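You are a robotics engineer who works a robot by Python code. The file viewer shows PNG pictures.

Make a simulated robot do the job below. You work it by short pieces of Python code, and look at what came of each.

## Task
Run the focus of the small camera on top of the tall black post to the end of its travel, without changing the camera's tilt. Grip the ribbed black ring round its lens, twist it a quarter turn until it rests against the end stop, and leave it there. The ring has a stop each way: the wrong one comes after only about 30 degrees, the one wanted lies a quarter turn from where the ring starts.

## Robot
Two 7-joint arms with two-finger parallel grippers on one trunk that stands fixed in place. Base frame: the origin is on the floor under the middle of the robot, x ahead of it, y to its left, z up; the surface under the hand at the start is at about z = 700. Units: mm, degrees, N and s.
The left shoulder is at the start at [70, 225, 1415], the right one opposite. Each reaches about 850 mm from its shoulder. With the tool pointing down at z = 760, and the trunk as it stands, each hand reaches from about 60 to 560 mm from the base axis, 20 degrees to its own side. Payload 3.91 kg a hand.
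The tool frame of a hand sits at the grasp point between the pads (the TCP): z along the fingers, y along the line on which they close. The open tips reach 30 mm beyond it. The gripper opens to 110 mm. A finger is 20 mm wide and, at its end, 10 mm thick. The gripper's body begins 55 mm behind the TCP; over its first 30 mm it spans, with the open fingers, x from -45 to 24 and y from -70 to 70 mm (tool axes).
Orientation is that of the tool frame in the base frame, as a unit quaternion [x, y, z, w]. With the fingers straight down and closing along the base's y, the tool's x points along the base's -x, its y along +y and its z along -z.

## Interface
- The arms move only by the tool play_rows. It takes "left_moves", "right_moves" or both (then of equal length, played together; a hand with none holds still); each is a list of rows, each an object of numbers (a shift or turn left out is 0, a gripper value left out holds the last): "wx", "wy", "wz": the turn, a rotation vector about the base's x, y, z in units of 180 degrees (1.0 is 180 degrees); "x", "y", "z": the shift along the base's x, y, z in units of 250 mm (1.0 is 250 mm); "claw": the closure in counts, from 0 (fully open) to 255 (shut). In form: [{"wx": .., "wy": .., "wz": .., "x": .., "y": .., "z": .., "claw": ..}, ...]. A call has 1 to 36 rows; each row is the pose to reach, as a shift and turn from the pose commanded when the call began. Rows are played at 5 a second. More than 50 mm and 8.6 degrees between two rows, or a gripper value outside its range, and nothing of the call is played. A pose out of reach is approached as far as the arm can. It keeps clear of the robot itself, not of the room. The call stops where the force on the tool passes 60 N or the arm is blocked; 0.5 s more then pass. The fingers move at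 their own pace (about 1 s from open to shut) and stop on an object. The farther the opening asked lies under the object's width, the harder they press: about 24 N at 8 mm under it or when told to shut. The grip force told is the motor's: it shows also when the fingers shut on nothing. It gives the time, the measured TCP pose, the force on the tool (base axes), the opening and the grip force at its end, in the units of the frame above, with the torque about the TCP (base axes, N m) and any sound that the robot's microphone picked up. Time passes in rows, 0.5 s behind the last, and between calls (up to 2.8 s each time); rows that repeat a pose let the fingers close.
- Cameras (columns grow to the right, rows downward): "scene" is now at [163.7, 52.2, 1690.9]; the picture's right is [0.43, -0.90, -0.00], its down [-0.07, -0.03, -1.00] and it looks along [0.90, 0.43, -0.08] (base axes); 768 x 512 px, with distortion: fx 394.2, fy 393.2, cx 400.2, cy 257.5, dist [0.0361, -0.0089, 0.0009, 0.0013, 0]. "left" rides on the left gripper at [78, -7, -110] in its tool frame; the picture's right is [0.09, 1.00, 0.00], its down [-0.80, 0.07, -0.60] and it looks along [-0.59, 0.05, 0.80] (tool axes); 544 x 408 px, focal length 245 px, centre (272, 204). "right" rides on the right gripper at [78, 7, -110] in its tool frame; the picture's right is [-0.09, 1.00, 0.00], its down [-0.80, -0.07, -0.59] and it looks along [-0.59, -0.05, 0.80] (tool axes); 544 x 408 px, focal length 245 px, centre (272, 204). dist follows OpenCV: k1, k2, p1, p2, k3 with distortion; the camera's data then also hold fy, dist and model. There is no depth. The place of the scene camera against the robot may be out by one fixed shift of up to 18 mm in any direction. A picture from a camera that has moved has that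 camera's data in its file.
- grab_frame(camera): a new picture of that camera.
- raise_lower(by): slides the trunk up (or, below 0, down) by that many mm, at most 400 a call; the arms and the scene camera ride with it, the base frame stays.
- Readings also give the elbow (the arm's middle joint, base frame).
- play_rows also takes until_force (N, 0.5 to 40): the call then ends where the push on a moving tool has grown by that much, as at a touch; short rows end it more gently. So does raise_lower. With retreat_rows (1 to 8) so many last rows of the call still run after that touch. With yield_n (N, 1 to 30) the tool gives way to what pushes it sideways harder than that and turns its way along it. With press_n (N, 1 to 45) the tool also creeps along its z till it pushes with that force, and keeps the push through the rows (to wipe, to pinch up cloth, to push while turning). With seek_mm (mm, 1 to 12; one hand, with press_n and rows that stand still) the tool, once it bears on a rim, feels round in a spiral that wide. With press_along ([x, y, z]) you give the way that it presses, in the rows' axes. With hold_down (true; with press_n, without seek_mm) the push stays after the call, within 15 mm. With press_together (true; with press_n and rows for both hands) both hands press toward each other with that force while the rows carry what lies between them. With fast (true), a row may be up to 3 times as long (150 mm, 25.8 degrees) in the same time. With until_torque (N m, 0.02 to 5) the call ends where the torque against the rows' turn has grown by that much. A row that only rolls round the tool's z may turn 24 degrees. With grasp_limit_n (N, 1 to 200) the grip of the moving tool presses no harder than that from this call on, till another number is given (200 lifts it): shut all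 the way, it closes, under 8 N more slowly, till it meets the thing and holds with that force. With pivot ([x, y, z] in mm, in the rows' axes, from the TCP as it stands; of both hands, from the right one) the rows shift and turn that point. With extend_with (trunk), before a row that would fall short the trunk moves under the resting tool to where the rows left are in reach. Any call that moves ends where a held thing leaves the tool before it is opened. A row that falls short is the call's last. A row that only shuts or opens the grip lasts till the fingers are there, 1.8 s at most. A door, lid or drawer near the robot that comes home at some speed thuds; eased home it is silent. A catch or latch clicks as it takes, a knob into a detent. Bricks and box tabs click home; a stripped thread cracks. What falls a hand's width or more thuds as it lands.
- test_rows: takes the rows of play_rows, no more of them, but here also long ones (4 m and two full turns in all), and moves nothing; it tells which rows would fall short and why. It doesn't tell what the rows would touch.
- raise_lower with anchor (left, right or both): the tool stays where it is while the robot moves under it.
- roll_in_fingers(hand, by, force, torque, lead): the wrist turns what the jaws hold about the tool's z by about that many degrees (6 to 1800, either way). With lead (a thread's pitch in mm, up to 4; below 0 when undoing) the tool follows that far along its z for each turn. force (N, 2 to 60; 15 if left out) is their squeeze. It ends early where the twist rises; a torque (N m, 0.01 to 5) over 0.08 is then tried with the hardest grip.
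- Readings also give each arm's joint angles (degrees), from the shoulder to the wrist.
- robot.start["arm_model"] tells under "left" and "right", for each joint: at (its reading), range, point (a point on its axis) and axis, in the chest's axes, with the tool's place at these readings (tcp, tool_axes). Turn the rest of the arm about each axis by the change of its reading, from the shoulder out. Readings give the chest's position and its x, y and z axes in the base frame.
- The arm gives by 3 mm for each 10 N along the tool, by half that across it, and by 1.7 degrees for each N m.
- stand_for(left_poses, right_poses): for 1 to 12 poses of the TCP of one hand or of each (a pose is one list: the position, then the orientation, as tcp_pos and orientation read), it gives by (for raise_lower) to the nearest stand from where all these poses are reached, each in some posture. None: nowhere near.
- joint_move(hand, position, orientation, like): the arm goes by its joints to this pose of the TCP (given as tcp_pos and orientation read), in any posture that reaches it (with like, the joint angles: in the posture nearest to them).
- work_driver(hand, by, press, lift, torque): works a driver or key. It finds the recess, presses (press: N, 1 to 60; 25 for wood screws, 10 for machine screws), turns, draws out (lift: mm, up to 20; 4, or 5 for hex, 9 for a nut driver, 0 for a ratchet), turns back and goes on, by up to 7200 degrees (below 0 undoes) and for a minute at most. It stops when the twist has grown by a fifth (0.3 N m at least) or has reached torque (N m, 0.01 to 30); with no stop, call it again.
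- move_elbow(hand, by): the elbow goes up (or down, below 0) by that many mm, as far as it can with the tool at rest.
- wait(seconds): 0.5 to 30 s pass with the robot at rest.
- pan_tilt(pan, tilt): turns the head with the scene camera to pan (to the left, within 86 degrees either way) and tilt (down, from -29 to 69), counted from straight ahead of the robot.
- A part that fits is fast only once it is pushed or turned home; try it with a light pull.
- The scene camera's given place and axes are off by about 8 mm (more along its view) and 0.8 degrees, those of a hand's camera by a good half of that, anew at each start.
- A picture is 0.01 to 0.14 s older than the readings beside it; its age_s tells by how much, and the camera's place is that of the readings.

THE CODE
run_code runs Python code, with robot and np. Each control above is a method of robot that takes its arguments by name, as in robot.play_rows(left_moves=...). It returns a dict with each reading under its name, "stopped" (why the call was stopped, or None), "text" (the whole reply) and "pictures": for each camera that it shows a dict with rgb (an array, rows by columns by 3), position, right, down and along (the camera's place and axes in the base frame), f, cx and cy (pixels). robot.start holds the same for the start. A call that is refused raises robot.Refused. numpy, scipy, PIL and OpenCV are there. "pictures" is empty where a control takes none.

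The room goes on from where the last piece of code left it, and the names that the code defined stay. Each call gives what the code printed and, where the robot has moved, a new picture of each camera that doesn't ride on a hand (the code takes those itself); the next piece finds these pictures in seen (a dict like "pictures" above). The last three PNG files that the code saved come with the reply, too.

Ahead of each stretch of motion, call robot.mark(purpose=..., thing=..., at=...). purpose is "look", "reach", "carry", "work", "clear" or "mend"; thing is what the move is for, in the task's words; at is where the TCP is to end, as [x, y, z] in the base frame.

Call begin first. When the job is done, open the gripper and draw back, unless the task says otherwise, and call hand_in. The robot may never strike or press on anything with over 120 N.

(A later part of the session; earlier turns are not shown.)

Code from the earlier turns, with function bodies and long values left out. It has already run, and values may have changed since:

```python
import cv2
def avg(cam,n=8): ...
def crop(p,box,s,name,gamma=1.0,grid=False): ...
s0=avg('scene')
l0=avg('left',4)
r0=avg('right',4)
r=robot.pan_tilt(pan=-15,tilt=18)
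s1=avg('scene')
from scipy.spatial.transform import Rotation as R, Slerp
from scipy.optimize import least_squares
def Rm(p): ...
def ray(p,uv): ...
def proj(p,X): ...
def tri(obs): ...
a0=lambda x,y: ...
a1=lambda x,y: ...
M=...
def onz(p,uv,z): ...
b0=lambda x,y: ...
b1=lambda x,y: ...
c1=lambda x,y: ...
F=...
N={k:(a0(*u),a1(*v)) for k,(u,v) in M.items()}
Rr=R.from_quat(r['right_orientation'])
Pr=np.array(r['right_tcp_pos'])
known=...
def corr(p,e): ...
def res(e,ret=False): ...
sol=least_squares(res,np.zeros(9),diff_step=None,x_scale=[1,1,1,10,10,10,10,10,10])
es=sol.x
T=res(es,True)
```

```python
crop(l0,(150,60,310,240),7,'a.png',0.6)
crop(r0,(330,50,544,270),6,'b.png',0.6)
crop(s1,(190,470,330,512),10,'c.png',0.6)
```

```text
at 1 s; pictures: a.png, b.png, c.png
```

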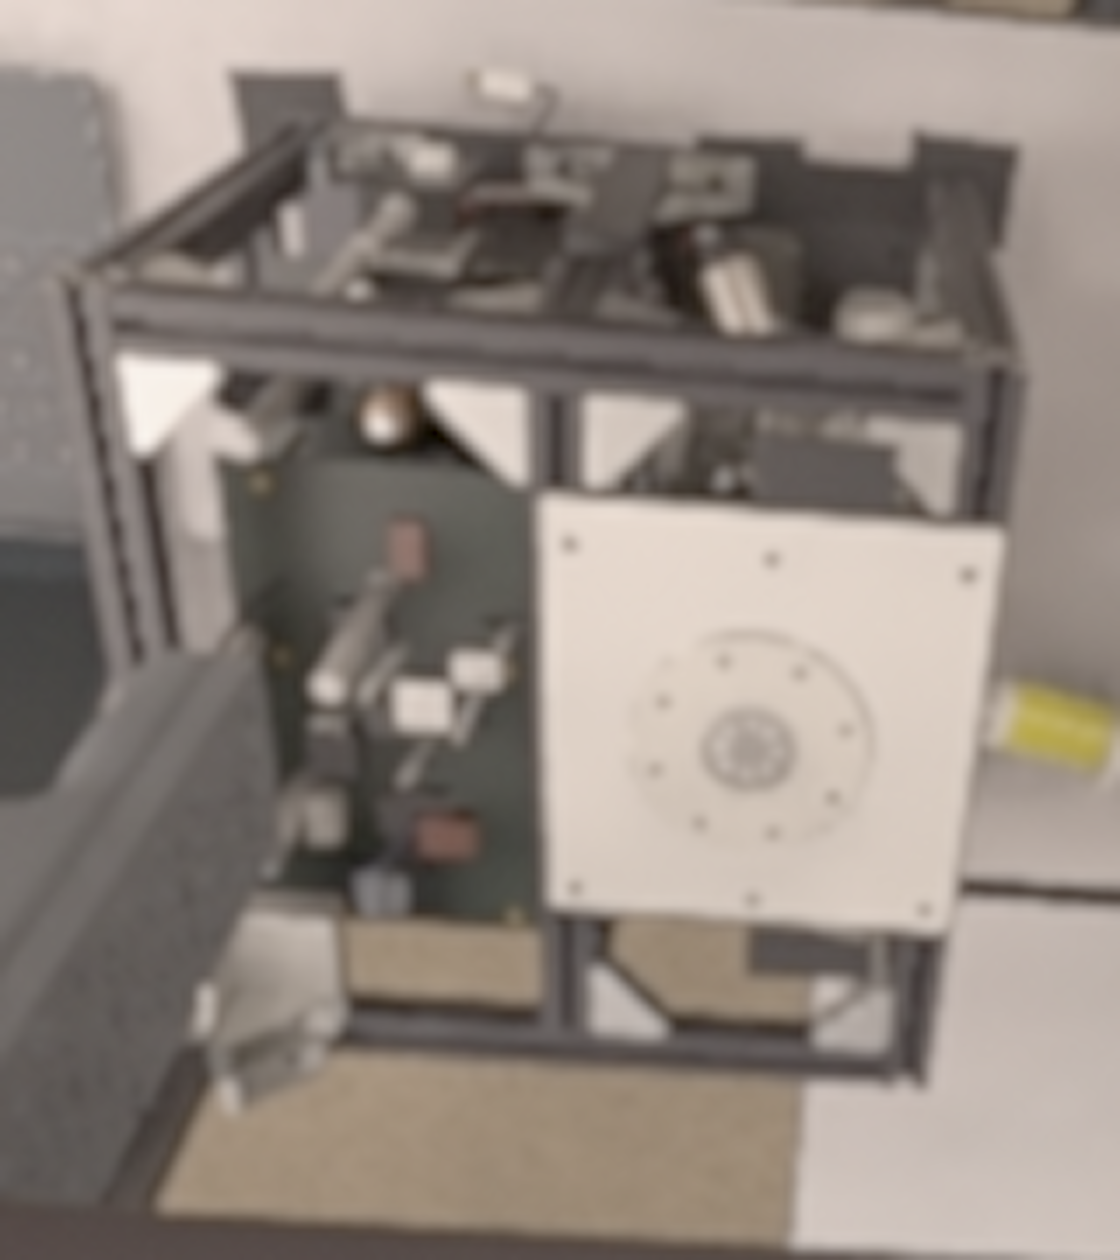

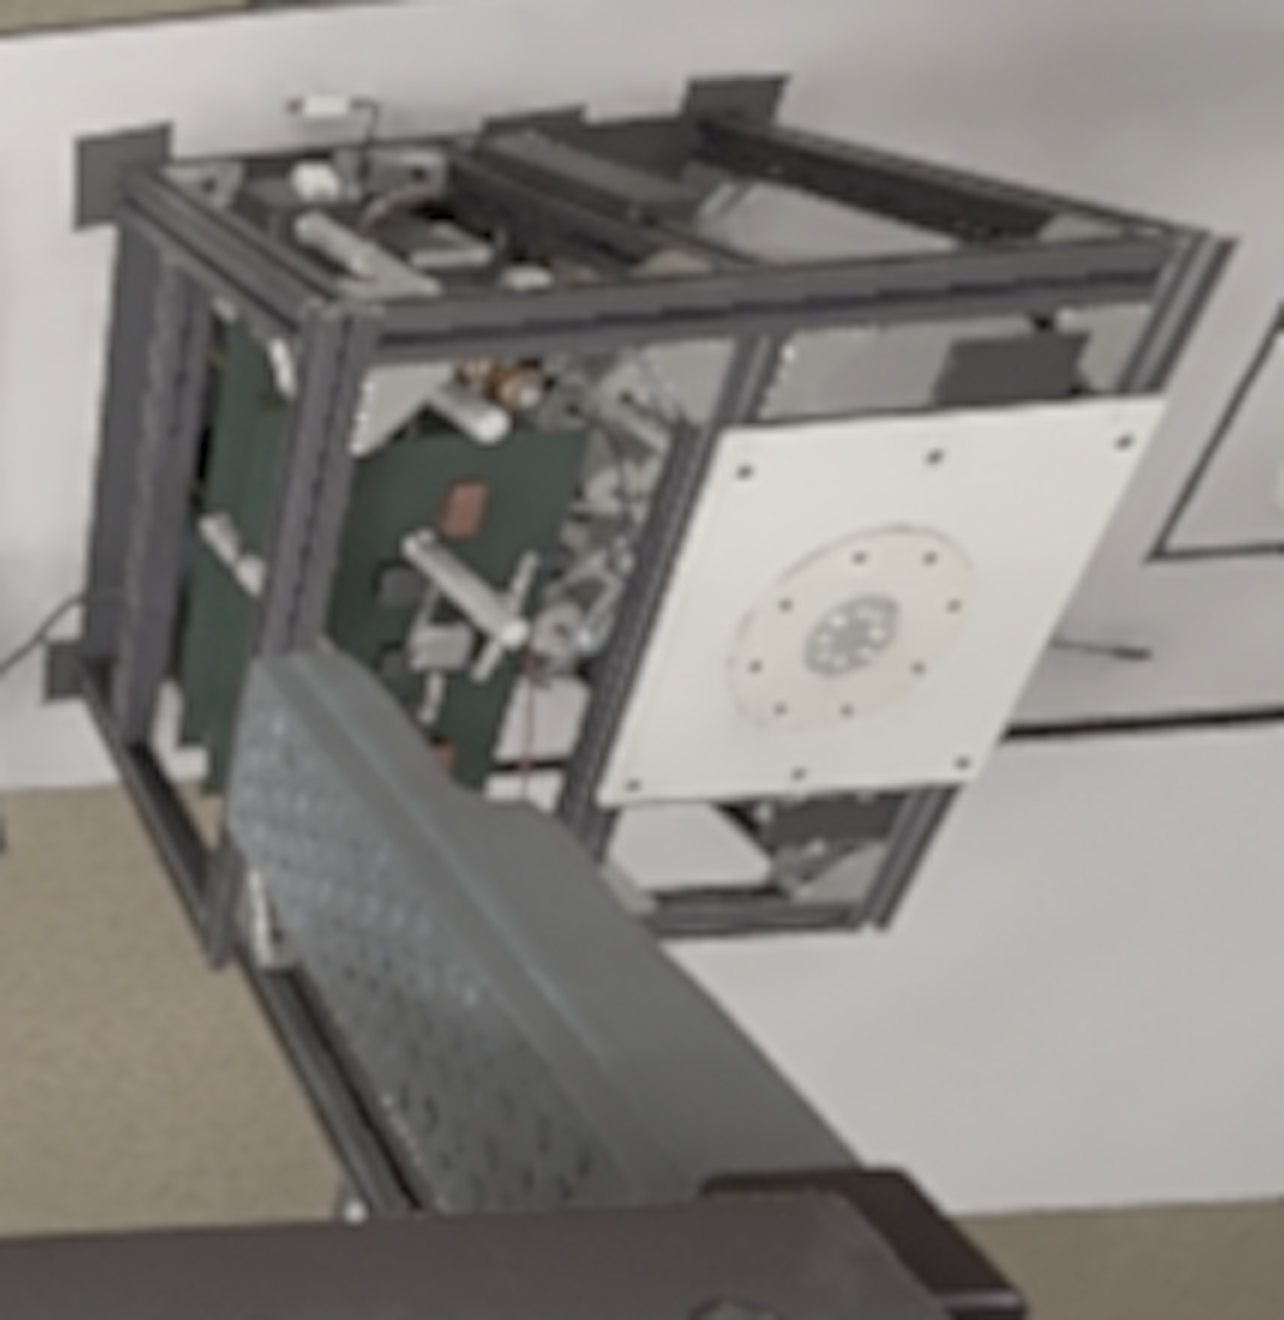

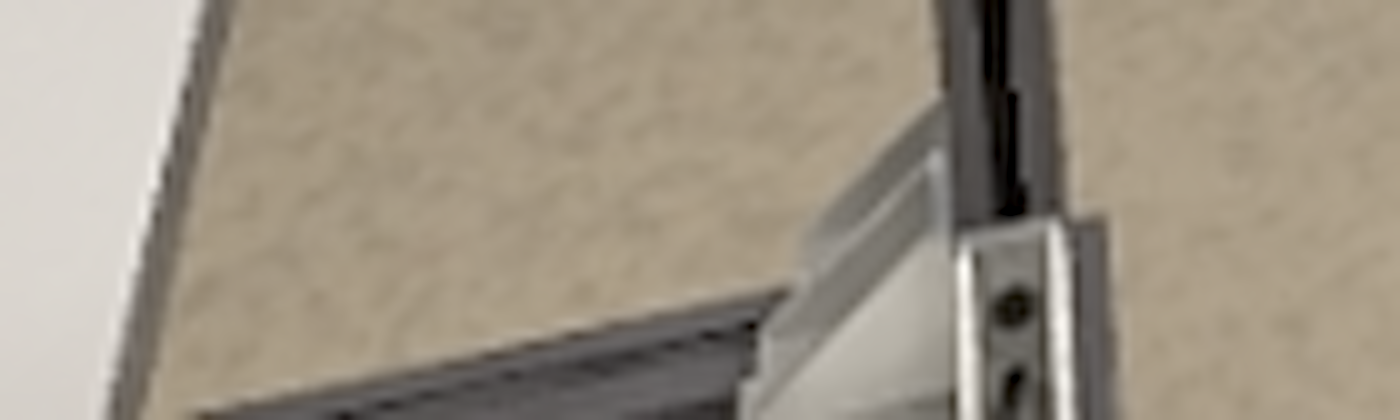

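```python
L=lambda x,y:np.array([150+x/7,60+y/7]);Rr_=lambda x,y:np.array([330+x/6,50+y/6])
for n,u,v in [('nearR',(58,272),(300,312)),('nearL',(1027,368),(1238,238)),('farL',(927,1088),(887,927)),('h1',(569,543),(744,471)),('h2',(968,574),(1124,441)),('h3',(924,909),(962,763)),('h4',(574,887),(632,785))]:
    print(n,tri([(l0,L(*u)),(r0,Rr_(*v))]))
q1=corr(s1,es);q0=corr(s0,es)
print('farR',tri([(r0,Rr_(215,968)),(q1,np.array([190+110.7,470+21.5]))]),onz(r0,Rr_(215,968),1003),onz(q1,np.array([300.7,491.5]),1003))
print(onz(q1,np.array([190+19,470+41.3]),1003),onz(q1,np.array([190+79,470+28.4]),1003))
am=robot.start['arm_model']['left']
AT=np.array(am['at']);RG=np.array(am['range']);PT=np.array(am['point']);AX=np.array(am['axis']);AX/=np.linalg.norm(AX,axis=1)[:,None]
CA=np.array(robot.start['chest axes']).T;CP=np.array(robot.start['chest position'])
def fk(q,dz=0,full=False):
    Rt=np.eye(3);t=np.zeros(3);pts=[]
    for i in range(7):
        pts.append(Rt@PT[i]+t)
        Ri=R.from_rotvec(AX[i]*np.radians(q[i]-AT[i])).as_matrix()
        t=t+Rt@(PT[i]-Ri@PT[i]);Rt=Rt@Ri
    P=CA@(Rt@np.array(am['tcp'])+t)+CP+[0,0,dz];Ro=CA@Rt@np.array(am['tool_axes']).T
    if full: return P,Ro,np.array(pts)@CA.T+CP+[0,0,dz]
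    return P,Ro
print(fk(AT,0,True))
for e in [2,10,20,30,40,60]:
    q=AT.copy();q[3]=e;p=fk(q,0,True)[2];print(e,np.linalg.norm(p[5]-p[1]))
```

```text
nearR (array([499.471,  -5.253, 982.323]), [array([0.1 , 1.43]), array([ 0.06, -1.39])])
nearL (array([ 495.511,  281.596, 1007.875]), [array([-0.23,  1.64]), array([ 0.45, -1.77])])
farL (array([ 773.341,  283.537, 1003.043]), [array([-0.2,  1.9]), array([-0.22, -1.97])])
h1 (array([ 559.373,  148.222, 1009.584]), [array([-0.09,  1.48]), array([ 0.11, -1.51])])
h2 (array([ 557.795,  271.821, 1013.539]), [array([-0.22,  1.76]), array([ 0.27, -1.88])])
h3 (array([ 684.923,  272.191, 1011.853]), [array([-0.23,  2.06]), array([-0.05, -2.16])])
h4 (array([ 687.411,  148.145, 1008.319]), [array([-0.15,  1.65]), array([-0.08, -1.68])])
farR (array([ 758.162,  -12.231, 1020.434]), [array([-0.46, -1.39]), array([-0.51, -2.26])]) [ 777.245   -3.304 1003.   ] [ 769.162  -12.416 1003.   ]
[ 769.976  142.819 1003.   ] [ 769.225   43.342 1003.   ]
(array([ 424.795,  225.3  , 1412.316]), array([[-1.   , -0.   ,  0.002],
       [-0.   ,  1.   ,  0.   ],
       [-0.002,  0.   , -1.   ]]), array([[  70.601,  155.3  , 1415.485],
       [  70.601,  225.3  , 1415.485],
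       [  94.736,  275.2  , 1486.406],
       [ 167.191,  380.3  , 1654.368],
       [ 378.172,  187.7  , 1647.872],
       [ 424.422,  225.3  , 1602.319],
       [ 424.54 ,  225.3  , 1547.318]]))
2 600.1745702043228
10 600.7813167178386
20 597.4882082970307
30 589.7195454765537
40 577.5373322850368
60 540.3577378450617
at 1 s; pictures: none, as the robot has not moved
```

```python
C=np.array([758.,140,1614]);tilt=14.
def frame(tilt,yaw=0):
    Z=R.from_euler('z',yaw,degrees=True)
    a=Z.apply([0,np.cos(np.radians(tilt)),-np.sin(np.radians(tilt))]);b=Z.apply([-1.,0,0]);u=np.cross(a,b);return a,b,u
a,b,u=frame(tilt);print(a,b,u)
def gpose(phi,beta=18,d=15,C_=None,ax=0):
    c=C if C_ is None else C_
    ph,be=np.radians([phi,beta]);rad=b*np.cos(ph)+u*np.sin(ph)
    z=-(rad*np.cos(be)+a*np.sin(be));x=a*np.cos(be)-rad*np.sin(be);y=np.cross(z,x)
    return c+a*ax-z*d,R.from_matrix(np.stack([x,y,z],1))
def pl(P): return [float(v) for v in list(P[0])+list(P[1].as_quat())]
print('axial',robot.stand_for(left_poses=[pl(gpose(0,90,20))])['text'])
for ph in [-65,-60,-55,-50,-12,25,30,35,40]:
    print(ph,robot.stand_for(left_poses=[pl(gpose(ph))])['text'])
def row(P0,P,claw=None):
    d=(P[0]-P0[0])/250;w=(P[1]*P0[1].inv()).as_rotvec()/np.pi
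    o=dict(x=float(d[0]),y=float(d[1]),z=float(d[2]),wx=float(w[0]),wy=float(w[1]),wz=float(w[2]))
    if claw is not None:o['claw']=float(claw)
    return o
def cur(r): return np.array(r['left_tcp_pos']),R.from_quat(r['left_orientation'])
P0=cur(r)
for seq in [np.arange(-60,41,5),np.arange(40,-61,-5)]:
    rows=[row(P0,gpose(-12,18,170)),row(P0,gpose(seq[0],18,70))]+[row(P0,gpose(p)) for p in seq]
    print(seq);print(robot.test_rows(left_moves=rows)['text'])
```

```text
[ 0.     0.97  -0.242] [-1.  0.  0.] [0.    0.242 0.97 ]
axial by: None
-65 by: 0.0
-60 by: 0.0
-55 by: 0.0
-50 by: 0.0
-12 by: 0.0
25 by: 0.0
30 by: 0.0
35 by: 0.0
40 by: 0.0
[-60 -55 -50 -45 -40 -35 -30 -25 -20 -15 -10  -5   0   5  10  15  20  25
  30  35  40]
left hand would fall short: row 2, 3, 4, 5, 6, 7, 8, 21, 22, 23 (row 2: joint 1, 2 at its end (1 is at the shoulder); short by 45.0 mm and 20.0 degrees; another posture of the arm reaches the last pose; with extend_with the robot looks for a place from which the rows are in reach)
[ 40  35  30  25  20  15  10   5   0  -5 -10 -15 -20 -25 -30 -35 -40 -45
 -50 -55 -60]
left hand would fall short: row 2, 3, 4, 5, 6, 19, 20, 21, 22, 23 (row 2: joint 2 at its end (1 is at the shoulder); short by 17.0 mm and 6.0 degrees; another posture of the arm reaches the last pose; with extend_with the robot looks for a place from which the rows are in reach)
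at 1 s; pictures: scene
```

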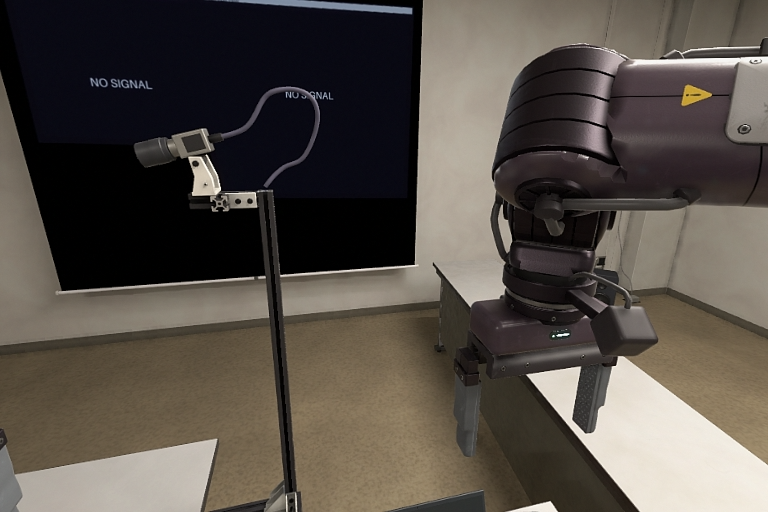

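```python
def ik(P,q0,dz=0,w=0.02,wm=0.0):
    mid=RG.mean(1);half=(RG[:,1]-RG[:,0])/2
    def f(q):
        p,Ro=fk(q,dz)
        return np.r_[p+[4,0,-1]-P[0],np.degrees((R.from_matrix(Ro)*P[1].inv()).as_rotvec())*3,w*(q-q0),wm*((q-mid)/half)**3]
    s=least_squares(f,np.clip(q0,RG[:,0]+.1,RG[:,1]-.1),bounds=(RG[:,0],RG[:,1]))
    return s.x,np.linalg.norm(s.fun[:6])
rng=np.random.default_rng(0)
np.set_printoptions(precision=1,suppress=True,linewidth=150)
for ph in [-58,-35,-12,10,33]:
    print('phi',ph);S=[]
    for i in range(14):
        q,e=ik(gpose(ph),rng.uniform(RG[:,0],RG[:,1]),30,w=0.002)
        if e<.5:S.append(q)
    for q in sorted(S,key=lambda q:q[2]):print(q,fk(q,30,True)[2][3])
```

```text
phi -58
[ 83.3  17.7 -91.9  46.6  67.5  -7.  -18.5] [ 360.4  297.6 1410.7]
[ 78.6  17.5 -80.   49.   63.1   1.4 -24.9] [ 357.5  296.9 1390.9]
[ 70.3  15.5 -59.9  53.9  52.5  14.1 -37.6] [ 350.5  288.9 1355.9]
[ 54.9  -1.6  -9.6  63.3   4.   31.1 -82.9] [ 327.1  213.4 1289. ]
[ 54.8  -2.2  -8.5  63.3   2.7  31.2 -84.1] [ 326.8  211.  1288.7]
[ 54.6  -3.7  -5.5  63.3  -1.   31.2 -87.2] [ 326.   204.1 1288.2]
[  55.3  -11.3    9.9   62.2  -19.1   29.5 -103.1] [ 324.3  169.8 1293.9]
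[  56.3  -14.    15.7   61.2  -25.5   28.1 -108.8] [ 324.6  158.1 1299.3]
[  63.6  -23.    40.8   55.7  -47.5   18.1 -129.9] [ 329.2  120.1 1333.8]
phi -35
[ 123.9   23.8 -147.    76.    48.6  -48.5   24.3] [ 311.4  336.5 1587.2]
[ 123.9   23.8 -147.    76.    48.6  -48.5   24.3] [ 311.4  336.5 1587.2]
[ 55.9  16.7 -29.4  80.9  14.2  -5.4 -56. ] [ 320.7  302.  1297.2]
[ 54.4  13.9 -25.3  81.1  11.3  -4.8 -59.6] [ 319.7  289.2 1289.6]
[ 52.3   8.5 -17.9  81.3   5.8  -3.9 -66.4] [ 317.6  263.5 1278.3]
[ 51.4   5.3 -13.9  81.3   2.7  -3.7 -70.3] [ 316.4  248.5 1273.8]
phi -12
[ 110.9   43.9 -101.6   87.2    5.8  -28.5   18.6] [ 286.6  419.4 1523.5]
[103.3  44.5 -91.1  87.2   3.9 -28.1  12.2] [ 292.6  421.3 1497.6]
[ 85.7  41.8 -66.2  87.2  -0.8 -27.8  -3.4] [ 306.3  411.8 1435.7]
[ 55.2  -5.6   3.2  86.7 -16.8 -36.1 -72.3] [ 327.2  197.1 1291.2]
[-44.3 147.   41.1  87.   12.7 -31.6  45.3] [ 262.   377.7 1620.4]
[-66.  136.6  74.1  87.2   6.6 -28.7  21.4] [ 284.   417.6 1534.5]
phi 10
[ 147.7   26.3 -147.    81.9   -2.4   -5.5   69.5] [ 231.2  348.8 1667.7]
[ 147.7   26.3 -147.    81.9   -2.4   -5.5   69.5] [ 231.2  348.8 1667.7]
[ 137.    36.  -125.8   81.5  -14.3   -7.2   54.1] [ 251.2  388.6 1622. ]
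[118.3  41.7 -95.4  80.3 -27.1 -12.5  36.2] [ 280.3  410.1 1556.2]
[115.3  41.9 -90.8  80.1 -28.7 -13.5  33.7] [ 284.7  410.8 1546.3]
[100.1  40.  -66.9  79.  -36.4 -19.8  20.6] [ 307.1  404.2 1495.4]
[ 83.8  31.3 -38.4  77.6 -44.1 -30.4   2.6] [ 333.6  370.4 1432.5]
[ 69.7   5.2   0.2  77.5 -44.6 -53.1 -35.7] [ 357.7  252.6 1360.3]
[ 69.1 -20.6  22.2  81.5 -14.4 -67.1 -89. ] [ 342.1  127.1 1361.4]
[-38.7 147.   46.3  81.7 -10.1  -6.3  59.5] [ 243.5  376.6 1639.5]
[-38.7 147.   46.3  81.7 -10.1  -6.3  59.5] [ 243.5  376.6 1639.5]
phi 33
[ 129.9   29.  -106.8   58.6  -43.2   18.5   46.5] [ 282.8  354.1 1615.1]
[117.1  28.2 -77.9  52.7 -59.2   4.   28.8] [ 312.3  350.  1573.6]
[113.9  27.3 -70.2  51.2 -62.5  -0.7  24.7] [ 319.5  346.1 1563.3]
[ 85.9 -11.5  27.7  59.8 -38.7 -85.3 -59.1] [ 367.   174.8 1442. ]
[129.1 -20.9 105.   46.4  71.3 -22.2 162.2] [ 296.7  136.3 1622.6]
[141.  -13.3 139.3  52.4  59.9   3.1 143.8] [ 268.   169.3 1665.3]
[143.3 -10.7 147.   54.2  55.7   8.3 138.8] [ 261.3  180.6 1673.7]
at 1 s; pictures: none, as the robot has not moved
```

```python
q=np.array([70.3,15.5,-59.9,53.9,52.5,14.1,-37.6])
for ph in range(-55,56,10):
    q,e=ik(gpose(ph),q,0,w=0.02,wm=.5);print(ph,q,round(e,2),fk(q,0,True)[2][3])
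qs,_=ik(gpose(-55),np.array([70.3,15.5,-59.9,53.9,52.5,14.1,-37.6]),0)
qb,_=ik(gpose(-55,18,70),qs,0);print(qb,fk(qb,0,True)[2][3])
PA=gpose(-42,18,170);qa,e=ik(PA,qb,0,wm=.5);print(PA[0],qa,e,fk(qa,0,True)[2][3:6])
for s in np.linspace(0,1,9):
    P,Ro,pts=fk(AT+(qa-AT)*s,0,True);print(P,Ro[:,2],pts[3],pts[5])
```

```text
-55 [ 72.6  18.4 -59.5  59.2  47.2   8.2 -38.7] 0.0 [ 350.4  303.9 1338.3]
-45 [ 72.1  25.1 -58.6  70.8  37.7  -3.6 -37.9] 0.01 [ 339.3  337.  1339.7]
-35 [ 72.6  29.8 -56.2  78.7  26.7 -13.9 -34. ] 0.0 [ 330.1  360.2 1345.7]
-25 [ 73.9  33.  -52.5  83.5  13.  -22.1 -27.3] 0.01 [ 324.   375.4 1354.8]
-15 [ 76.   34.1 -47.5  85.2  -3.6 -27.9 -18.7] 0.01 [ 322.8  381.6 1366.4]
-5 [ 79.5  33.2 -42.4  83.3 -21.8 -30.8  -9.5] 0.01 [ 327.4  378.3 1382.6]
5 [ 84.7  30.5 -38.4  77.6 -39.3 -31.4  -1.3] 0.01 [ 335.6  367.1 1406.3]
15 [ 91.6  26.9 -36.3  68.  -54.2 -30.    4.6] 0.01 [ 343.   350.4 1438.9]
25 [100.1  22.3 -36.2  53.7 -65.9 -27.2   7.1] 0.01 [ 345.5  328.3 1480.6]
35 [111.4  15.2 -37.3  30.2 -73.7 -24.    3.1] 0.02 [ 337.3  292.1 1537.2]
45 [ 130.     6.1 -122.4   18.3  -53.1   52.7   41.7] 0.15 [ 307.5  240.3 1600.1]
55 [ 126.1    2.8 -147.    10.   -15.5   77.6   80.1] 4.33 [ 323.1  229.4 1578.7]
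[ 65.9  24.1 -61.6  69.5  52.1   6.9 -40.8] [ 331.1  331.8 1309.5]
[ 637.8  164.8 1496.3] [ 54.3  43.7 -63.  102.1  51.   -8.9 -44.3] 0.00859302893886214 [[ 261.7  419.9 1289. ]
 [ 454.5  209.9 1308.4]
 [ 499.6  192.5 1365.8]]
[ 424.8  225.3 1412.3] [ 0.  0. -1.] [ 167.2  380.3 1654.4] [ 424.4  225.3 1602.3]
[ 475.8  285.1 1422.4] [ 0.3 -0.2 -0.9] [ 123.5  436.1 1623.3] [ 426.3  323.3 1601.8]
[ 518.8  332.2 1427.6] [ 0.5 -0.4 -0.8] [  91.2  480.4 1573.3] [ 421.9  403.5 1574.7]
[ 557.  360. 1430.] [ 0.7 -0.5 -0.5] [  76.4  510.5 1510.6] [ 422.6  453.8 1526.2]
[ 591.7  364.8 1433.2] [ 0.8 -0.5 -0.2] [  82.3  524.5 1443.3] [ 435.1  466.6 1468.2]
[ 621.   345.2 1440.8] [ 0.9 -0.5  0.1] [ 108.8  521.5 1380.6] [ 458.5  440.3 1415.1]
[ 641.   302.6 1454.9] [ 0.8 -0.4  0.4] [ 152.1  502.  1330.5] [ 484.7  378.9 1378.4]
[ 646.8  240.5 1474.9] [ 0.8 -0.3  0.6] [ 205.8  467.3 1299. ] [ 502.   291.9 1363.1]
[ 633.9  164.8 1497.3] [ 0.7 -0.1  0.7] [ 261.7  419.9 1289. ] [ 499.6  192.5 1365.8]
at 1 s; pictures: none, as the robot has not moved
```

```python
np.set_printoptions(precision=2,suppress=True,linewidth=150)
PA=gpose(-42,20,160);qa,e=ik(PA,qa,0,wm=.5)
robot.mark(purpose='reach',thing='ribbed black focus ring round the lens',at=[float(v) for v in gpose(-58,20)[0]])
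r=robot.joint_move(hand='left',position=pl(PA)[:3],orientation=pl(PA)[3:],like=[float(v) for v in qa])
print(r['text']);print(pl(PA))
rA=robot.grab_frame(camera='left');print(rA['text'])
lA=avg('left');sA=avg('scene')
crop(lA,(0,0,544,408),2.5,'a.png',0.7)
```

```text
Traceback (most recent call last):
  File "code12", line 5, in <module>
    r=robot.joint_move(hand='left',position=pl(PA)[:3],orientation=pl(PA)[3:],like=[float(v) for v in qa])
Refused: it found no way there; nothing moved
at 1 s; pictures: scene
```

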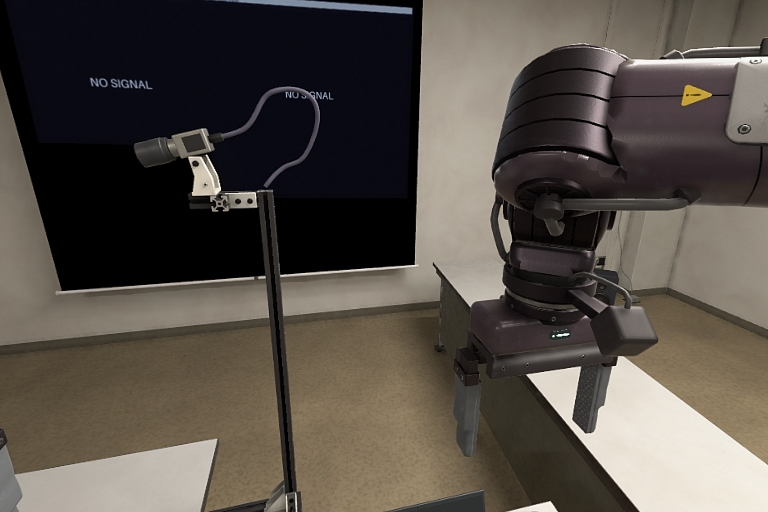

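```python
def dev(q1,q0=AT):
    Ps=np.array([fk(q0+(q1-q0)*s)[0] for s in np.linspace(0,1,21)]);d=Ps[-1]-Ps[0];d/=np.linalg.norm(d)
    v=Ps-Ps[0];return np.linalg.norm(v-np.outer(v@d,d),axis=1).max(),Ps[:,2].min()
print(qa,dev(qa))
for ph,be,d in [(-42,20,160),(-35,30,160),(-30,35,150),(-40,35,150)]:
  for seed in [qa,np.array([80,55,-85,100,40,-20,-10.]),np.array([35,15,-30,100,30,0,-60.])]:
    P=gpose(ph,be,d);q,e=ik(P,seed,0,wm=.5);print(ph,be,d,P[0],q,round(e,2),dev(q))
```

```text
[ 55.38  44.55 -62.2  100.41  47.9   -7.18 -41.64] (np.float64(184.78885402632238), np.float64(1412.31565))
-42 20 160 [ 646.27  168.76 1503.15] [ 55.09  44.44 -61.79 100.44  47.68  -7.06 -41.79] 0.0 (np.float64(184.2476684001415), np.float64(1412.31565))
-42 20 160 [ 646.27  168.76 1503.15] [ 73.69  48.24 -87.1   98.54  59.89 -14.91 -33.34] 0.01 (np.float64(218.2006560819464), np.float64(1412.31565))
-42 20 160 [ 646.27  168.76 1503.15] [ 34.03  27.14 -28.09 102.96  22.83   2.28 -59.01] 0.0 (np.float64(148.2764543751875), np.float64(1412.31565))
-35 30 160 [ 644.49  198.4  1517.53] [ 58.4   57.13 -59.75 103.2   32.91  -2.43 -26.39] 0.01 (np.float64(168.214026397991), np.float64(1412.31565))
-35 30 160 [ 644.49  198.4  1517.53] [ 79.37  60.4  -87.28 102.    44.02  -7.07 -18.6 ] 0.0 (np.float64(202.49769204280153), np.float64(1412.31565))
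-35 30 160 [ 644.49  198.4  1517.53] [ 35.03  38.82 -21.83 104.64   7.53   2.72 -44.01] 0.01 (np.float64(133.47853324019076), np.float64(1412.31565))
-30 35 150 [ 651.59  208.62 1533.57] [ 62.3   60.57 -58.12 101.41  22.97   1.77 -17.96] 0.01 (np.float64(171.05836929870648), np.float64(1412.31565))
-30 35 150 [ 651.59  208.62 1533.57] [ 83.39  63.75 -85.85 100.5   33.8   -1.49 -10.18] 0.0 (np.float64(204.4571337865842), np.float64(1412.31565))
-30 35 150 [ 651.59  208.62 1533.57] [ 39.42  42.97 -20.   102.18  -1.96   4.4  -35.66] 0.01 (np.float64(138.82449689708108), np.float64(1412.31565))
-40 35 150 [ 663.87  204.37 1516.55] [ 60.26  53.63 -61.1   93.78  34.33   9.22 -26.38] 0.01 (np.float64(182.71955248569228), np.float64(1412.31565))
-40 35 150 [ 663.87  204.37 1516.55] [ 79.22  56.38 -88.08  91.99  47.27   3.43 -17.33] 0.01 (np.float64(217.30024290450888), np.float64(1412.31565))
-40 35 150 [ 663.87  204.37 1516.55] [ 39.59  38.72 -24.88  95.66   7.78  14.7  -44.74] 0.01 (np.float64(147.66661736488265), np.float64(1412.31565))
at 1 s; pictures: none, as the robot has not moved
```

```python
PA=gpose(-38,30,160);qa,e=ik(PA,np.array([35,38,-22,104,8,3,-44.]),0,wm=.5);print(qa,dev(qa))
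robot.mark(purpose='reach',thing='ribbed black focus ring round the lens',at=[float(v) for v in gpose(-58,20)[0]])
r=robot.joint_move(hand='left',position=pl(PA)[:3],orientation=pl(PA)[3:],like=[float(v) for v in qa])
print(r['text']);print(pl(PA))
rA=robot.grab_frame(camera='left');print(rA['text'])
lA=avg('left');sA=avg('scene')
crop(lA,(0,0,544,408),2.5,'a.png',0.7)
```

```text
[ 35.06  37.1  -23.   102.31   9.99   6.48 -46.91] (np.float64(136.30482270280118), np.float64(1412.31565))
Traceback (most recent call last):
  File "code14", line 4, in <module>
    r=robot.joint_move(hand='left',position=pl(PA)[:3],orientation=pl(PA)[3:],like=[float(v) for v in qa])
Refused: it found no way there; nothing moved
at 1 s; pictures: scene
```

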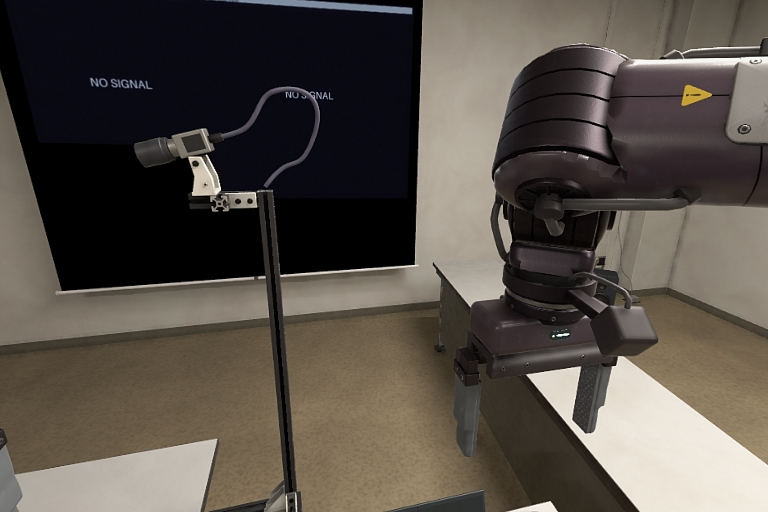

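```python
robot.mark(purpose='reach',thing='ribbed black focus ring round the lens',at=[float(v) for v in gpose(-58,20)[0]])
done=False
for ph,be,d in [(-45,25,130),(-30,25,130),(-20,30,130),(-35,40,170),(-15,40,170)]:
  for seed in [np.array([55,44,-60,100,40,-7,-40.]),np.array([40,25,-25,100,10,0,-55.]),np.array([35,0,0,100,0,0,-80.])]:
    PA=gpose(ph,be,d);qa,e=ik(PA,seed,0,wm=.5)
    try:
        r=robot.joint_move(hand='left',position=pl(PA)[:3],orientation=pl(PA)[3:],like=[float(v) for v in qa]);done=True;print('ok',ph,be,d,qa);break
    except robot.Refused as ex: print(ph,be,d,qa,dev(qa)[0],ex)
  if done:break
if done:
    print(r['text']);print(pl(PA))
    rA=robot.grab_frame(camera='left');print(rA['text'])
    lA=avg('left');sA=avg('scene')
    crop(lA,(0,0,544,408),2.5,'a.png',0.7)
```

```text
-45 25 130 [ 57.45  41.77 -58.73  91.49  41.76   2.19 -38.36] 202.29668322510045 it found no way there; nothing moved
-45 25 130 [ 39.03  24.94 -24.75  94.12  14.74  10.59 -58.44] 167.0646904577875 it found no way there; nothing moved
-45 25 130 [ 34.14   6.56  -3.77  94.34  -9.62  11.21 -76.22] 165.60843883449218 it found no way there; nothing moved
-30 25 130 [ 59.92  52.38 -54.31 104.84  24.68 -14.16 -26.95] 181.93949997080693 it found no way there; nothing moved
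-30 25 130 [ 39.22  31.24 -19.63 105.68   2.33 -10.47 -46.79] 154.61053043244846 it found no way there; nothing moved
-30 25 130 [ 34.97   8.23   0.22 105.25 -18.   -12.39 -64.69] 158.76162750160884 it found no way there; nothing moved
-20 30 130 [ 64.95  59.62 -50.74 106.09   6.61 -11.9  -10.82] 181.17800210639194 it found no way there; nothing moved
-20 30 130 [ 44.05  38.03 -14.89 105.85 -15.1  -13.01 -30.24] 158.40152520199894 it found no way there; nothing moved
-20 30 130 [ 41.3   14.42   4.9  104.57 -34.22 -19.1  -48.05] 169.34820067365897 it found no way there; nothing moved
-35 40 170 [ 58.22  60.28 -56.74  96.01  27.08  14.35 -20.03] 160.82514575040457 it found no way there; nothing moved
-35 40 170 [ 36.43  42.29 -16.69  97.19  -3.67  17.58 -40.16] 128.95701746198955 it found no way there; nothing moved
-35 40 170 [ 34.47  22.2    4.8   95.66 -31.01  13.28 -58.07] 142.6100526701242 it found no way there; nothing moved
-15 40 170 [ 65.74  70.24 -50.77 103.9    2.4    7.34  -0.01] 156.35352473682028 it found no way there; nothing moved
-15 40 170 [ 42.53  49.89 -10.11 103.07 -24.41   4.59 -17.69] 130.57575381742052 it found no way there; nothing moved
-15 40 170 [ 42.42  28.32   8.85 100.71 -47.41  -3.84 -32.89] 150.36198421547752 it found no way there; nothing moved
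at 1 s; pictures: scene
```

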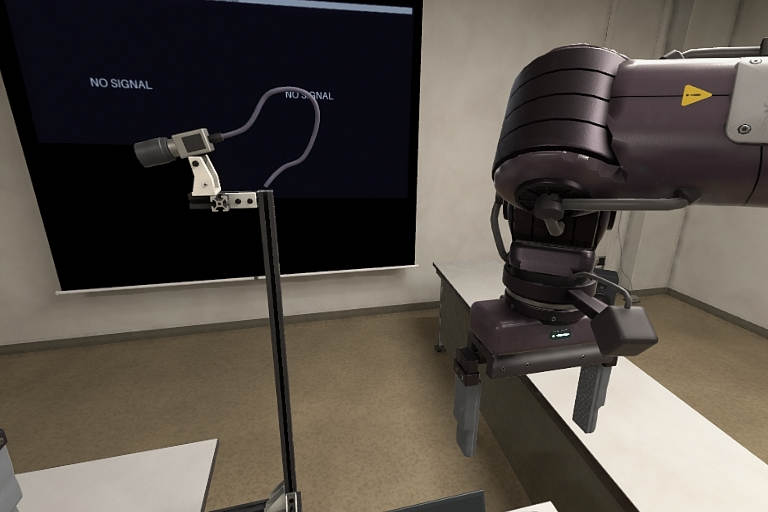

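```python
r=robot.grab_frame(camera='left');print(r['text'])
P0=cur(r) if 'left_tcp_pos' in r else P0
seq=np.arange(-60,41,10)
for seed in [np.array([55,44,-60,100,40,-7,-40.]),np.array([40,25,-25,100,10,0,-55.])]:
  for bump in [0,15,30]:
    PA=gpose(-42,25,160);qa,e=ik(PA,seed,0,wm=.5)
    path=[]
    for s in np.linspace(0,1,11)[1:]:
        q=AT+(qa-AT)*s;q[3]+=bump*np.sin(np.pi*s);P,Ro=fk(q);path.append((P+[4,0,-1],R.from_matrix(Ro)))
    rows=[row(P0,p) for p in path]+[row(P0,gpose(seq[0],20,70))]+[row(P0,gpose(p,20)) for p in seq]
    print(bump,path[4][0],robot.test_rows(left_moves=rows)['text'])
```

```text
taken
0 [ 587.63  372.35 1437.27] left hand would fall short: row 11, 12, 13, 14, 21, 22 (row 11: joint 1, 2, 5 at its end (1 is at the shoulder); short by 82.0 mm and 21.0 degrees; another posture of the arm reaches the last pose; with extend_with the robot looks for a place from which the rows are in reach)
15 [ 532.25  250.96 1412.5 ] left hand would fall short: row 11, 12, 13, 14, 21, 22 (row 11: joint 1, 2, 5 at its end (1 is at the shoulder); short by 82.0 mm and 21.0 degrees; another posture of the arm reaches the last pose; with extend_with the robot looks for a place from which the rows are in reach)
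30 [ 447.29  148.83 1384.81] left hand would fall short: row 11, 12, 13, 14, 21, 22 (row 11: joint 1, 2, 5 at its end (1 is at the shoulder); short by 82.0 mm and 21.0 degrees; another posture of the arm reaches the last pose; with extend_with the robot looks for a place from which the rows are in reach)
0 [ 567.13  339.16 1425.14] left hand would fall short: row 11, 12, 13, 14, 21, 22 (row 11: joint 1, 2, 5 at its end (1 is at the shoulder); short by 82.0 mm and 21.0 degrees; another posture of the arm reaches the last pose; with extend_with the robot looks for a place from which the rows are in reach)
15 [ 506.41  227.66 1410.89] left hand would fall short: row 11, 12, 13, 14, 21, 22 (row 11: joint 1, 2, 5 at its end (1 is at the shoulder); short by 81.0 mm and 21.0 degrees; another posture of the arm reaches the last pose; with extend_with the robot looks for a place from which the rows are in reach)
30 [ 420.46  136.04 1387.66] left hand would fall short: row 11, 12, 13, 14, 21, 22 (row 11: joint 1, 2, 5 at its end (1 is at the shoulder); short by 82.0 mm and 21.0 degrees; another posture of the arm reaches the last pose; with extend_with the robot looks for a place from which the rows are in reach)
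at 1 s; pictures: scene
```

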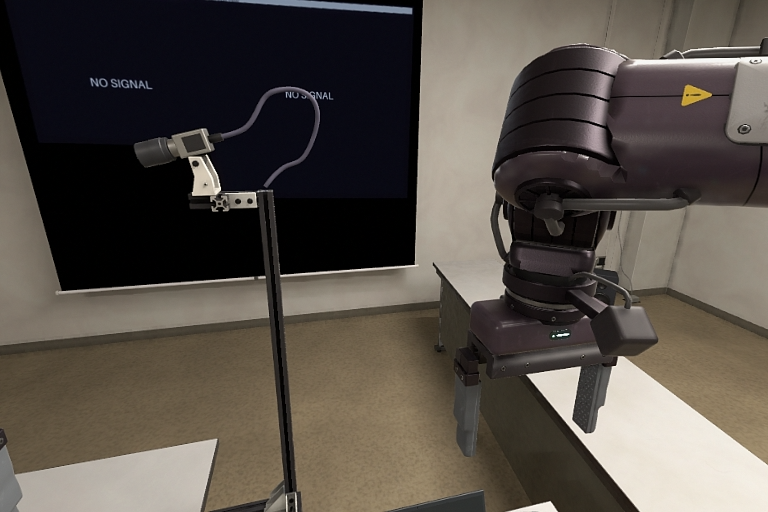

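```python
robot.mark(purpose='reach',thing='ribbed black focus ring round the lens',at=[float(v) for v in gpose(-58,20)[0]])
done=False
for ph,be,d in [(-35,35,230),(-25,40,270),(-30,40,320)]:
  for seed in [np.array([35,45,-30,110,10,0,-35.]),np.array([20,25,-5,115,0,0,-55.])]:
    PA=gpose(ph,be,d);qa,e=ik(PA,seed,0,wm=.5)
    try:
        r=robot.joint_move(hand='left',position=pl(PA)[:3],orientation=pl(PA)[3:],like=[float(v) for v in qa]);done=True;print('ok',ph,be,d,qa);break
    except robot.Refused as ex: print(ph,be,d,PA[0],qa,dev(qa),ex)
  if done:break
if done:
    print(r['text']);print(pl(PA))
    lA=avg('left');sA=avg('scene')
    crop(lA,(0,0,544,408),2.5,'a.png',0.7)
```

```text
-35 35 230 [ 603.67  241.86 1477.23] [ 24.36  55.38 -22.25 108.98  17.51  13.01 -33.08] (np.float64(83.66711268132188), np.float64(1412.31565)) it found no way there; nothing moved
-35 35 230 [ 603.67  241.86 1477.23] [ 18.33  34.45  -0.51 109.26  -9.37  13.85 -47.96] (np.float64(85.3185331218703), np.float64(1412.31565)) it found no way there; nothing moved
-25 40 270 [ 570.55  287.25 1487.2 ] [  7.7   63.8    1.38 113.09   4.52  17.82 -18.69] (np.float64(45.0027199543626), np.float64(1409.2089110799752)) it found no way there; nothing moved
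-25 40 270 [ 570.55  287.25 1487.2 ] [ 12.5   43.24  13.53 112.54 -22.24  16.18 -32.11] (np.float64(50.16830911242794), np.float64(1412.31565)) it found no way there; nothing moved
-30 40 320 [ 545.71  309.93 1445.31] [ -5.52  56.28  10.74 113.62   4.98  26.71 -27.41] (np.float64(39.10091989046973), np.float64(1396.2024215754707)) it found no way there; nothing moved
-30 40 320 [ 545.71  309.93 1445.31] [  1.15  40.13  18.97 113.24 -18.77  25.69 -38.63] (np.float64(25.2842934962903), np.float64(1408.4091160457338)) it found no way there; nothing moved
at 1 s; pictures: scene
```

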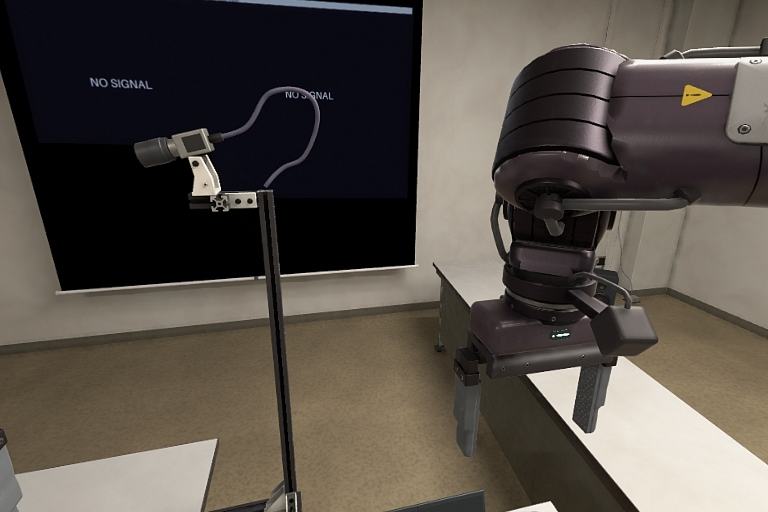

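```python
seq=np.arange(-60,41,10)
for (ph,be,d) in [(-25,40,270),(-30,40,320),(-45,45,300),(-50,50,260),(-50,40,340),(-60,50,300)]:
    P1=gpose(ph,be,d);q1_,e=ik(P1,np.array([0,50,0,110,0,10,-30.]),0,wm=.5)
    path=[]
    for s in np.linspace(0,1,7)[1:]:
        q=AT+(q1_-AT)*s;P,Ro=fk(q);path.append((P+[4,0,-1],R.from_matrix(Ro)))
    rows=[row(P0,p) for p in path]+[row(P0,gpose(-55,30,160)),row(P0,gpose(seq[0],20,70))]+[row(P0,gpose(p,20)) for p in seq]
    print((ph,be,d),P1[0],q1_,robot.test_rows(left_moves=rows)['text'])
```

```text
(-25, 40, 270) [ 570.55  287.25 1487.2 ] [  8.62  56.7    6.03 113.09  -4.7   17.82 -23.33] every row is in reach
(-30, 40, 320) [ 545.71  309.93 1445.31] [ -4.49  53.3   12.29 113.65   0.65  26.79 -29.46] every row is in reach
(-45, 45, 300) [ 608.    309.54 1417.14] [ 18.6   46.23  -8.61  90.78   3.78  45.94 -44.79] every row is in reach
(-50, 50, 260) [ 650.57  302.28 1441.59] [ 35.54  43.85 -18.24  76.75  -0.47  53.66 -49.7 ] left hand would fall short: row 6, 7 (row 6: joint 3, 5 at its end (1 is at the shoulder); short by 49.0 mm and 193.0 degrees; another posture of the arm reaches the last pose; with extend_with the robot looks for a place from which the rows are in reach)
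(-50, 40, 340) [ 590.58  303.79 1367.53] [ 11.58  40.47  -8.74  91.2   11.2   49.87 -50.29] every row is in reach
(-60, 50, 300) [ 661.58  322.59 1396.36] [ 39.82  38.6  -22.71  61.42   6.19  69.37 -55.23] left hand would fall short: row 6, 7, 8, 9, 10, 11, 18, 19 (row 6: joint 2 at its end (1 is at the shoulder); short by 62.0 mm and 187.0 degrees; another posture of the arm reaches the last pose; with extend_with the robot looks for a place from which the rows are in reach)
at 1 s; pictures: scene
```

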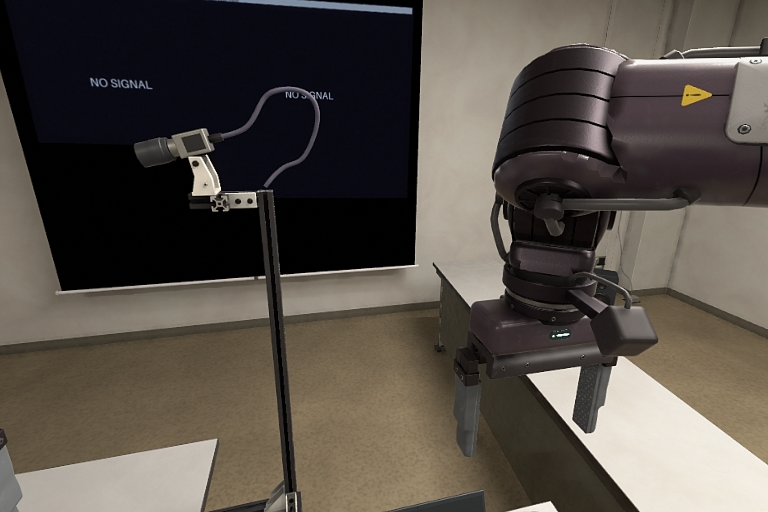

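```python
from scipy.ndimage import gaussian_filter1d
P1=gpose(-27,40,280);q1_,e=ik(P1,np.array([0,50,0,110,0,10,-30.]),0,wm=.5)
PA=gpose(-42,28,140);qa,e=ik(PA,np.array([40,25,-20,100,10,10,-55.]),0,wm=.5)
Q=np.vstack([np.linspace(AT,q1_,140,endpoint=False),np.linspace(q1_,qa,45)])
Q=gaussian_filter1d(np.vstack([[AT]*30,Q,[qa]*30]),8,axis=0)
idx=np.linspace(18,len(Q)-19,31)[1:]
path=[]
for i in idx:
    P,Ro=fk(Q[int(round(i))]);path.append((P+[4,0,-1],R.from_matrix(Ro)))
path[-1]=PA
def steps(P0,path):
    pp=[P0]+path
    return np.array([[np.linalg.norm(p[0]-q[0]),np.degrees((p[1]*q[1].inv()).magnitude())] for p,q in zip(pp[1:],pp)])
print(steps(P0,path).T)
claw=lambda mm:255*(1-mm/110)
rows=[row(P0,p,claw(110-50*min(1,(i+1)/12))) for i,p in enumerate(path)]
t=robot.test_rows(left_moves=rows+[row(P0,gpose(-58,20,70))]+[row(P0,gpose(p,20)) for p in [-58,-25,5,25,38]])['text'];print(t)
if t.startswith('every row'):
    robot.mark(purpose='reach',thing='ribbed black focus ring round the lens',at=[float(v) for v in gpose(-58,20)[0]])
    r=robot.play_rows(left_moves=rows);print(r['text']);print(pl(PA));CMD=PA;rA=r
    lA=avg('left');sA=avg('scene')
    crop(lA,(0,0,544,408),2.5,'a.png',0.7)
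```

```text
[[ 2.89  6.42 10.78 12.7  12.52 11.71 10.87  8.71  9.56  9.02  8.62  8.35  8.19  8.13  8.13  8.16  8.18  8.17  8.1   8.    8.02  9.27 10.88 17.
  21.74 26.62 30.1  27.6  17.19  7.72]
 [ 2.01  4.38  7.65  9.57 10.13 10.21 10.19  8.72 10.14 10.1  10.04  9.98  9.91  9.82  9.72  9.61  9.48  9.34  9.18  8.93  8.35  7.13  4.86  4.42
   3.45  2.71  2.05  1.43  0.8   0.35]]
every row is in reach
Traceback (most recent call last):
  File "code19", line 21, in <module>
    r=robot.play_rows(left_moves=rows);print(r['text']);print(pl(PA));CMD=PA;rA=r
Refused: row 4 steps farther than a row can; nothing moved
at 1 s; pictures: scene
```

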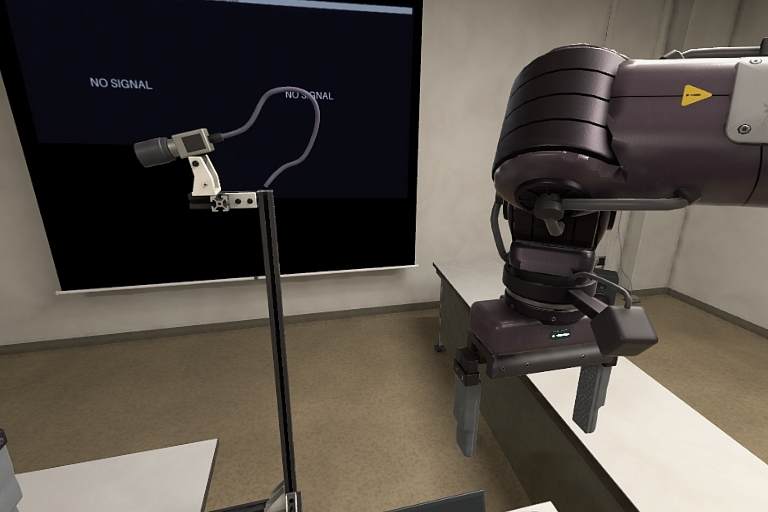

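```python
def smooth(way,n,sig=10,wts=None):
    seg=[max(np.linalg.norm(p[0]-q[0])/25,np.degrees((p[1]*q[1].inv()).magnitude())/7) for p,q in zip(way[1:],way)] if wts is None else wts
    ts=np.r_[0,np.cumsum(seg)];ts=ts/ts[-1];tt=np.clip(np.linspace(-.2,1.2,281),0,1)
    V=np.array([np.r_[p[0],(p[1]*way[0][1].inv()).as_rotvec()] for p in way])
    X=gaussian_filter1d(np.stack([np.interp(tt,ts,V[:,i]) for i in range(6)],1),sig,axis=0,mode='nearest')
    ii=np.linspace(40-1.5*sig,240+1.5*sig,n+1)[1:]
    X=np.stack([np.interp(ii,np.arange(281),X[:,i]) for i in range(6)],1)
    out=[(x[:3],R.from_rotvec(x[3:])*way[0][1]) for x in X];out[-1]=way[-1];return out
path=smooth([P0,P1,PA],28);st=steps(P0,path);print(st.T)
rows=[row(P0,p,claw(110-50*min(1,(i+1)/12))) for i,p in enumerate(path)]
t=robot.test_rows(left_moves=rows+[row(P0,gpose(-58,20,70))]+[row(P0,gpose(p,20)) for p in [-58,-25,5,25,38]])['text'];print(t)
if t.startswith('every row') and st[:,1].max()<8.5:
    robot.mark(purpose='reach',thing='ribbed black focus ring round the lens',at=[float(v) for v in gpose(-58,20)[0]])
    r=robot.play_rows(left_moves=rows);print(r['text']);print(pl(PA));CMD=PA;rA=r
    lA=avg('left');sA=avg('scene')
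    crop(lA,(0,0,544,408),2.5,'a.png',0.7)
```

```text
[[ 1.56  3.44  6.1   7.87  8.52  8.64  8.66  8.66  8.66  8.66  8.66  8.66  8.66  8.66  8.66  8.66  8.66  8.66  8.73  9.45 13.32 20.54 26.32 28.31
  26.65 20.7  11.68  5.3 ]
 [ 1.48  3.27  5.8   7.48  8.09  8.21  8.23  8.23  8.23  8.23  8.23  8.23  8.23  8.23  8.23  8.23  8.23  8.2   8.03  7.25  5.43  3.61  3.37  3.57
   3.37  2.62  1.48  0.67]]
every row is in reach
t: 8.1
left_tcp_pos: [664.9, 183.7, 1517.4]
left_orientation: [0.35, 0.189, 0.537, 0.744]
left_wrist_force: [-0.5, -0.2, -0.3]
left_torque: [-0.04, 0.0, -0.04]
left_opening: 60.1
left_gripper_force: 0.1
left_joint angles: [39.9, 34.2, -28.7, 97.6, 16.1, 8.1, -49.8]
left_elbow: [247.4, 384.7, 1230.0]
right_tcp_pos: [429.0, -225.0, 1412.9]
right_orientation: [0.001, 1.0, 0.0, -0.001]
right_wrist_force: [-0.2, 0.5, 0.2]
right_torque: [0.02, 0.03, -0.02]
right_opening: 110.1
right_gripper_force: 0.1
right_joint angles: [-18.8, 146.3, 44.3, 104.9, -83.2, 52.7, 140.3]
right_elbow: [166.1, -379.5, 1653.7]
left joints allow a turn about the tool's z of: [140.0, -250.0]
trunk travel left (down, up): [-910.0, 30.0]
chest position: [5.5, 1.3, 1414.5]
chest axes: [[1.0, 0.0, -0.004], [0.0, 1.0, -0.0001], [0.004, 0.0001, 1.0]]
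head pan, tilt: [-15.0, 18.1]
[666.1378891278835, 183.763585480051, 1517.8433508692756, 0.34722800493045713, 0.18977910462881084, 0.5380903364210574, 0.7442280523391837]
at 8 s; pictures: scene, a.png
```

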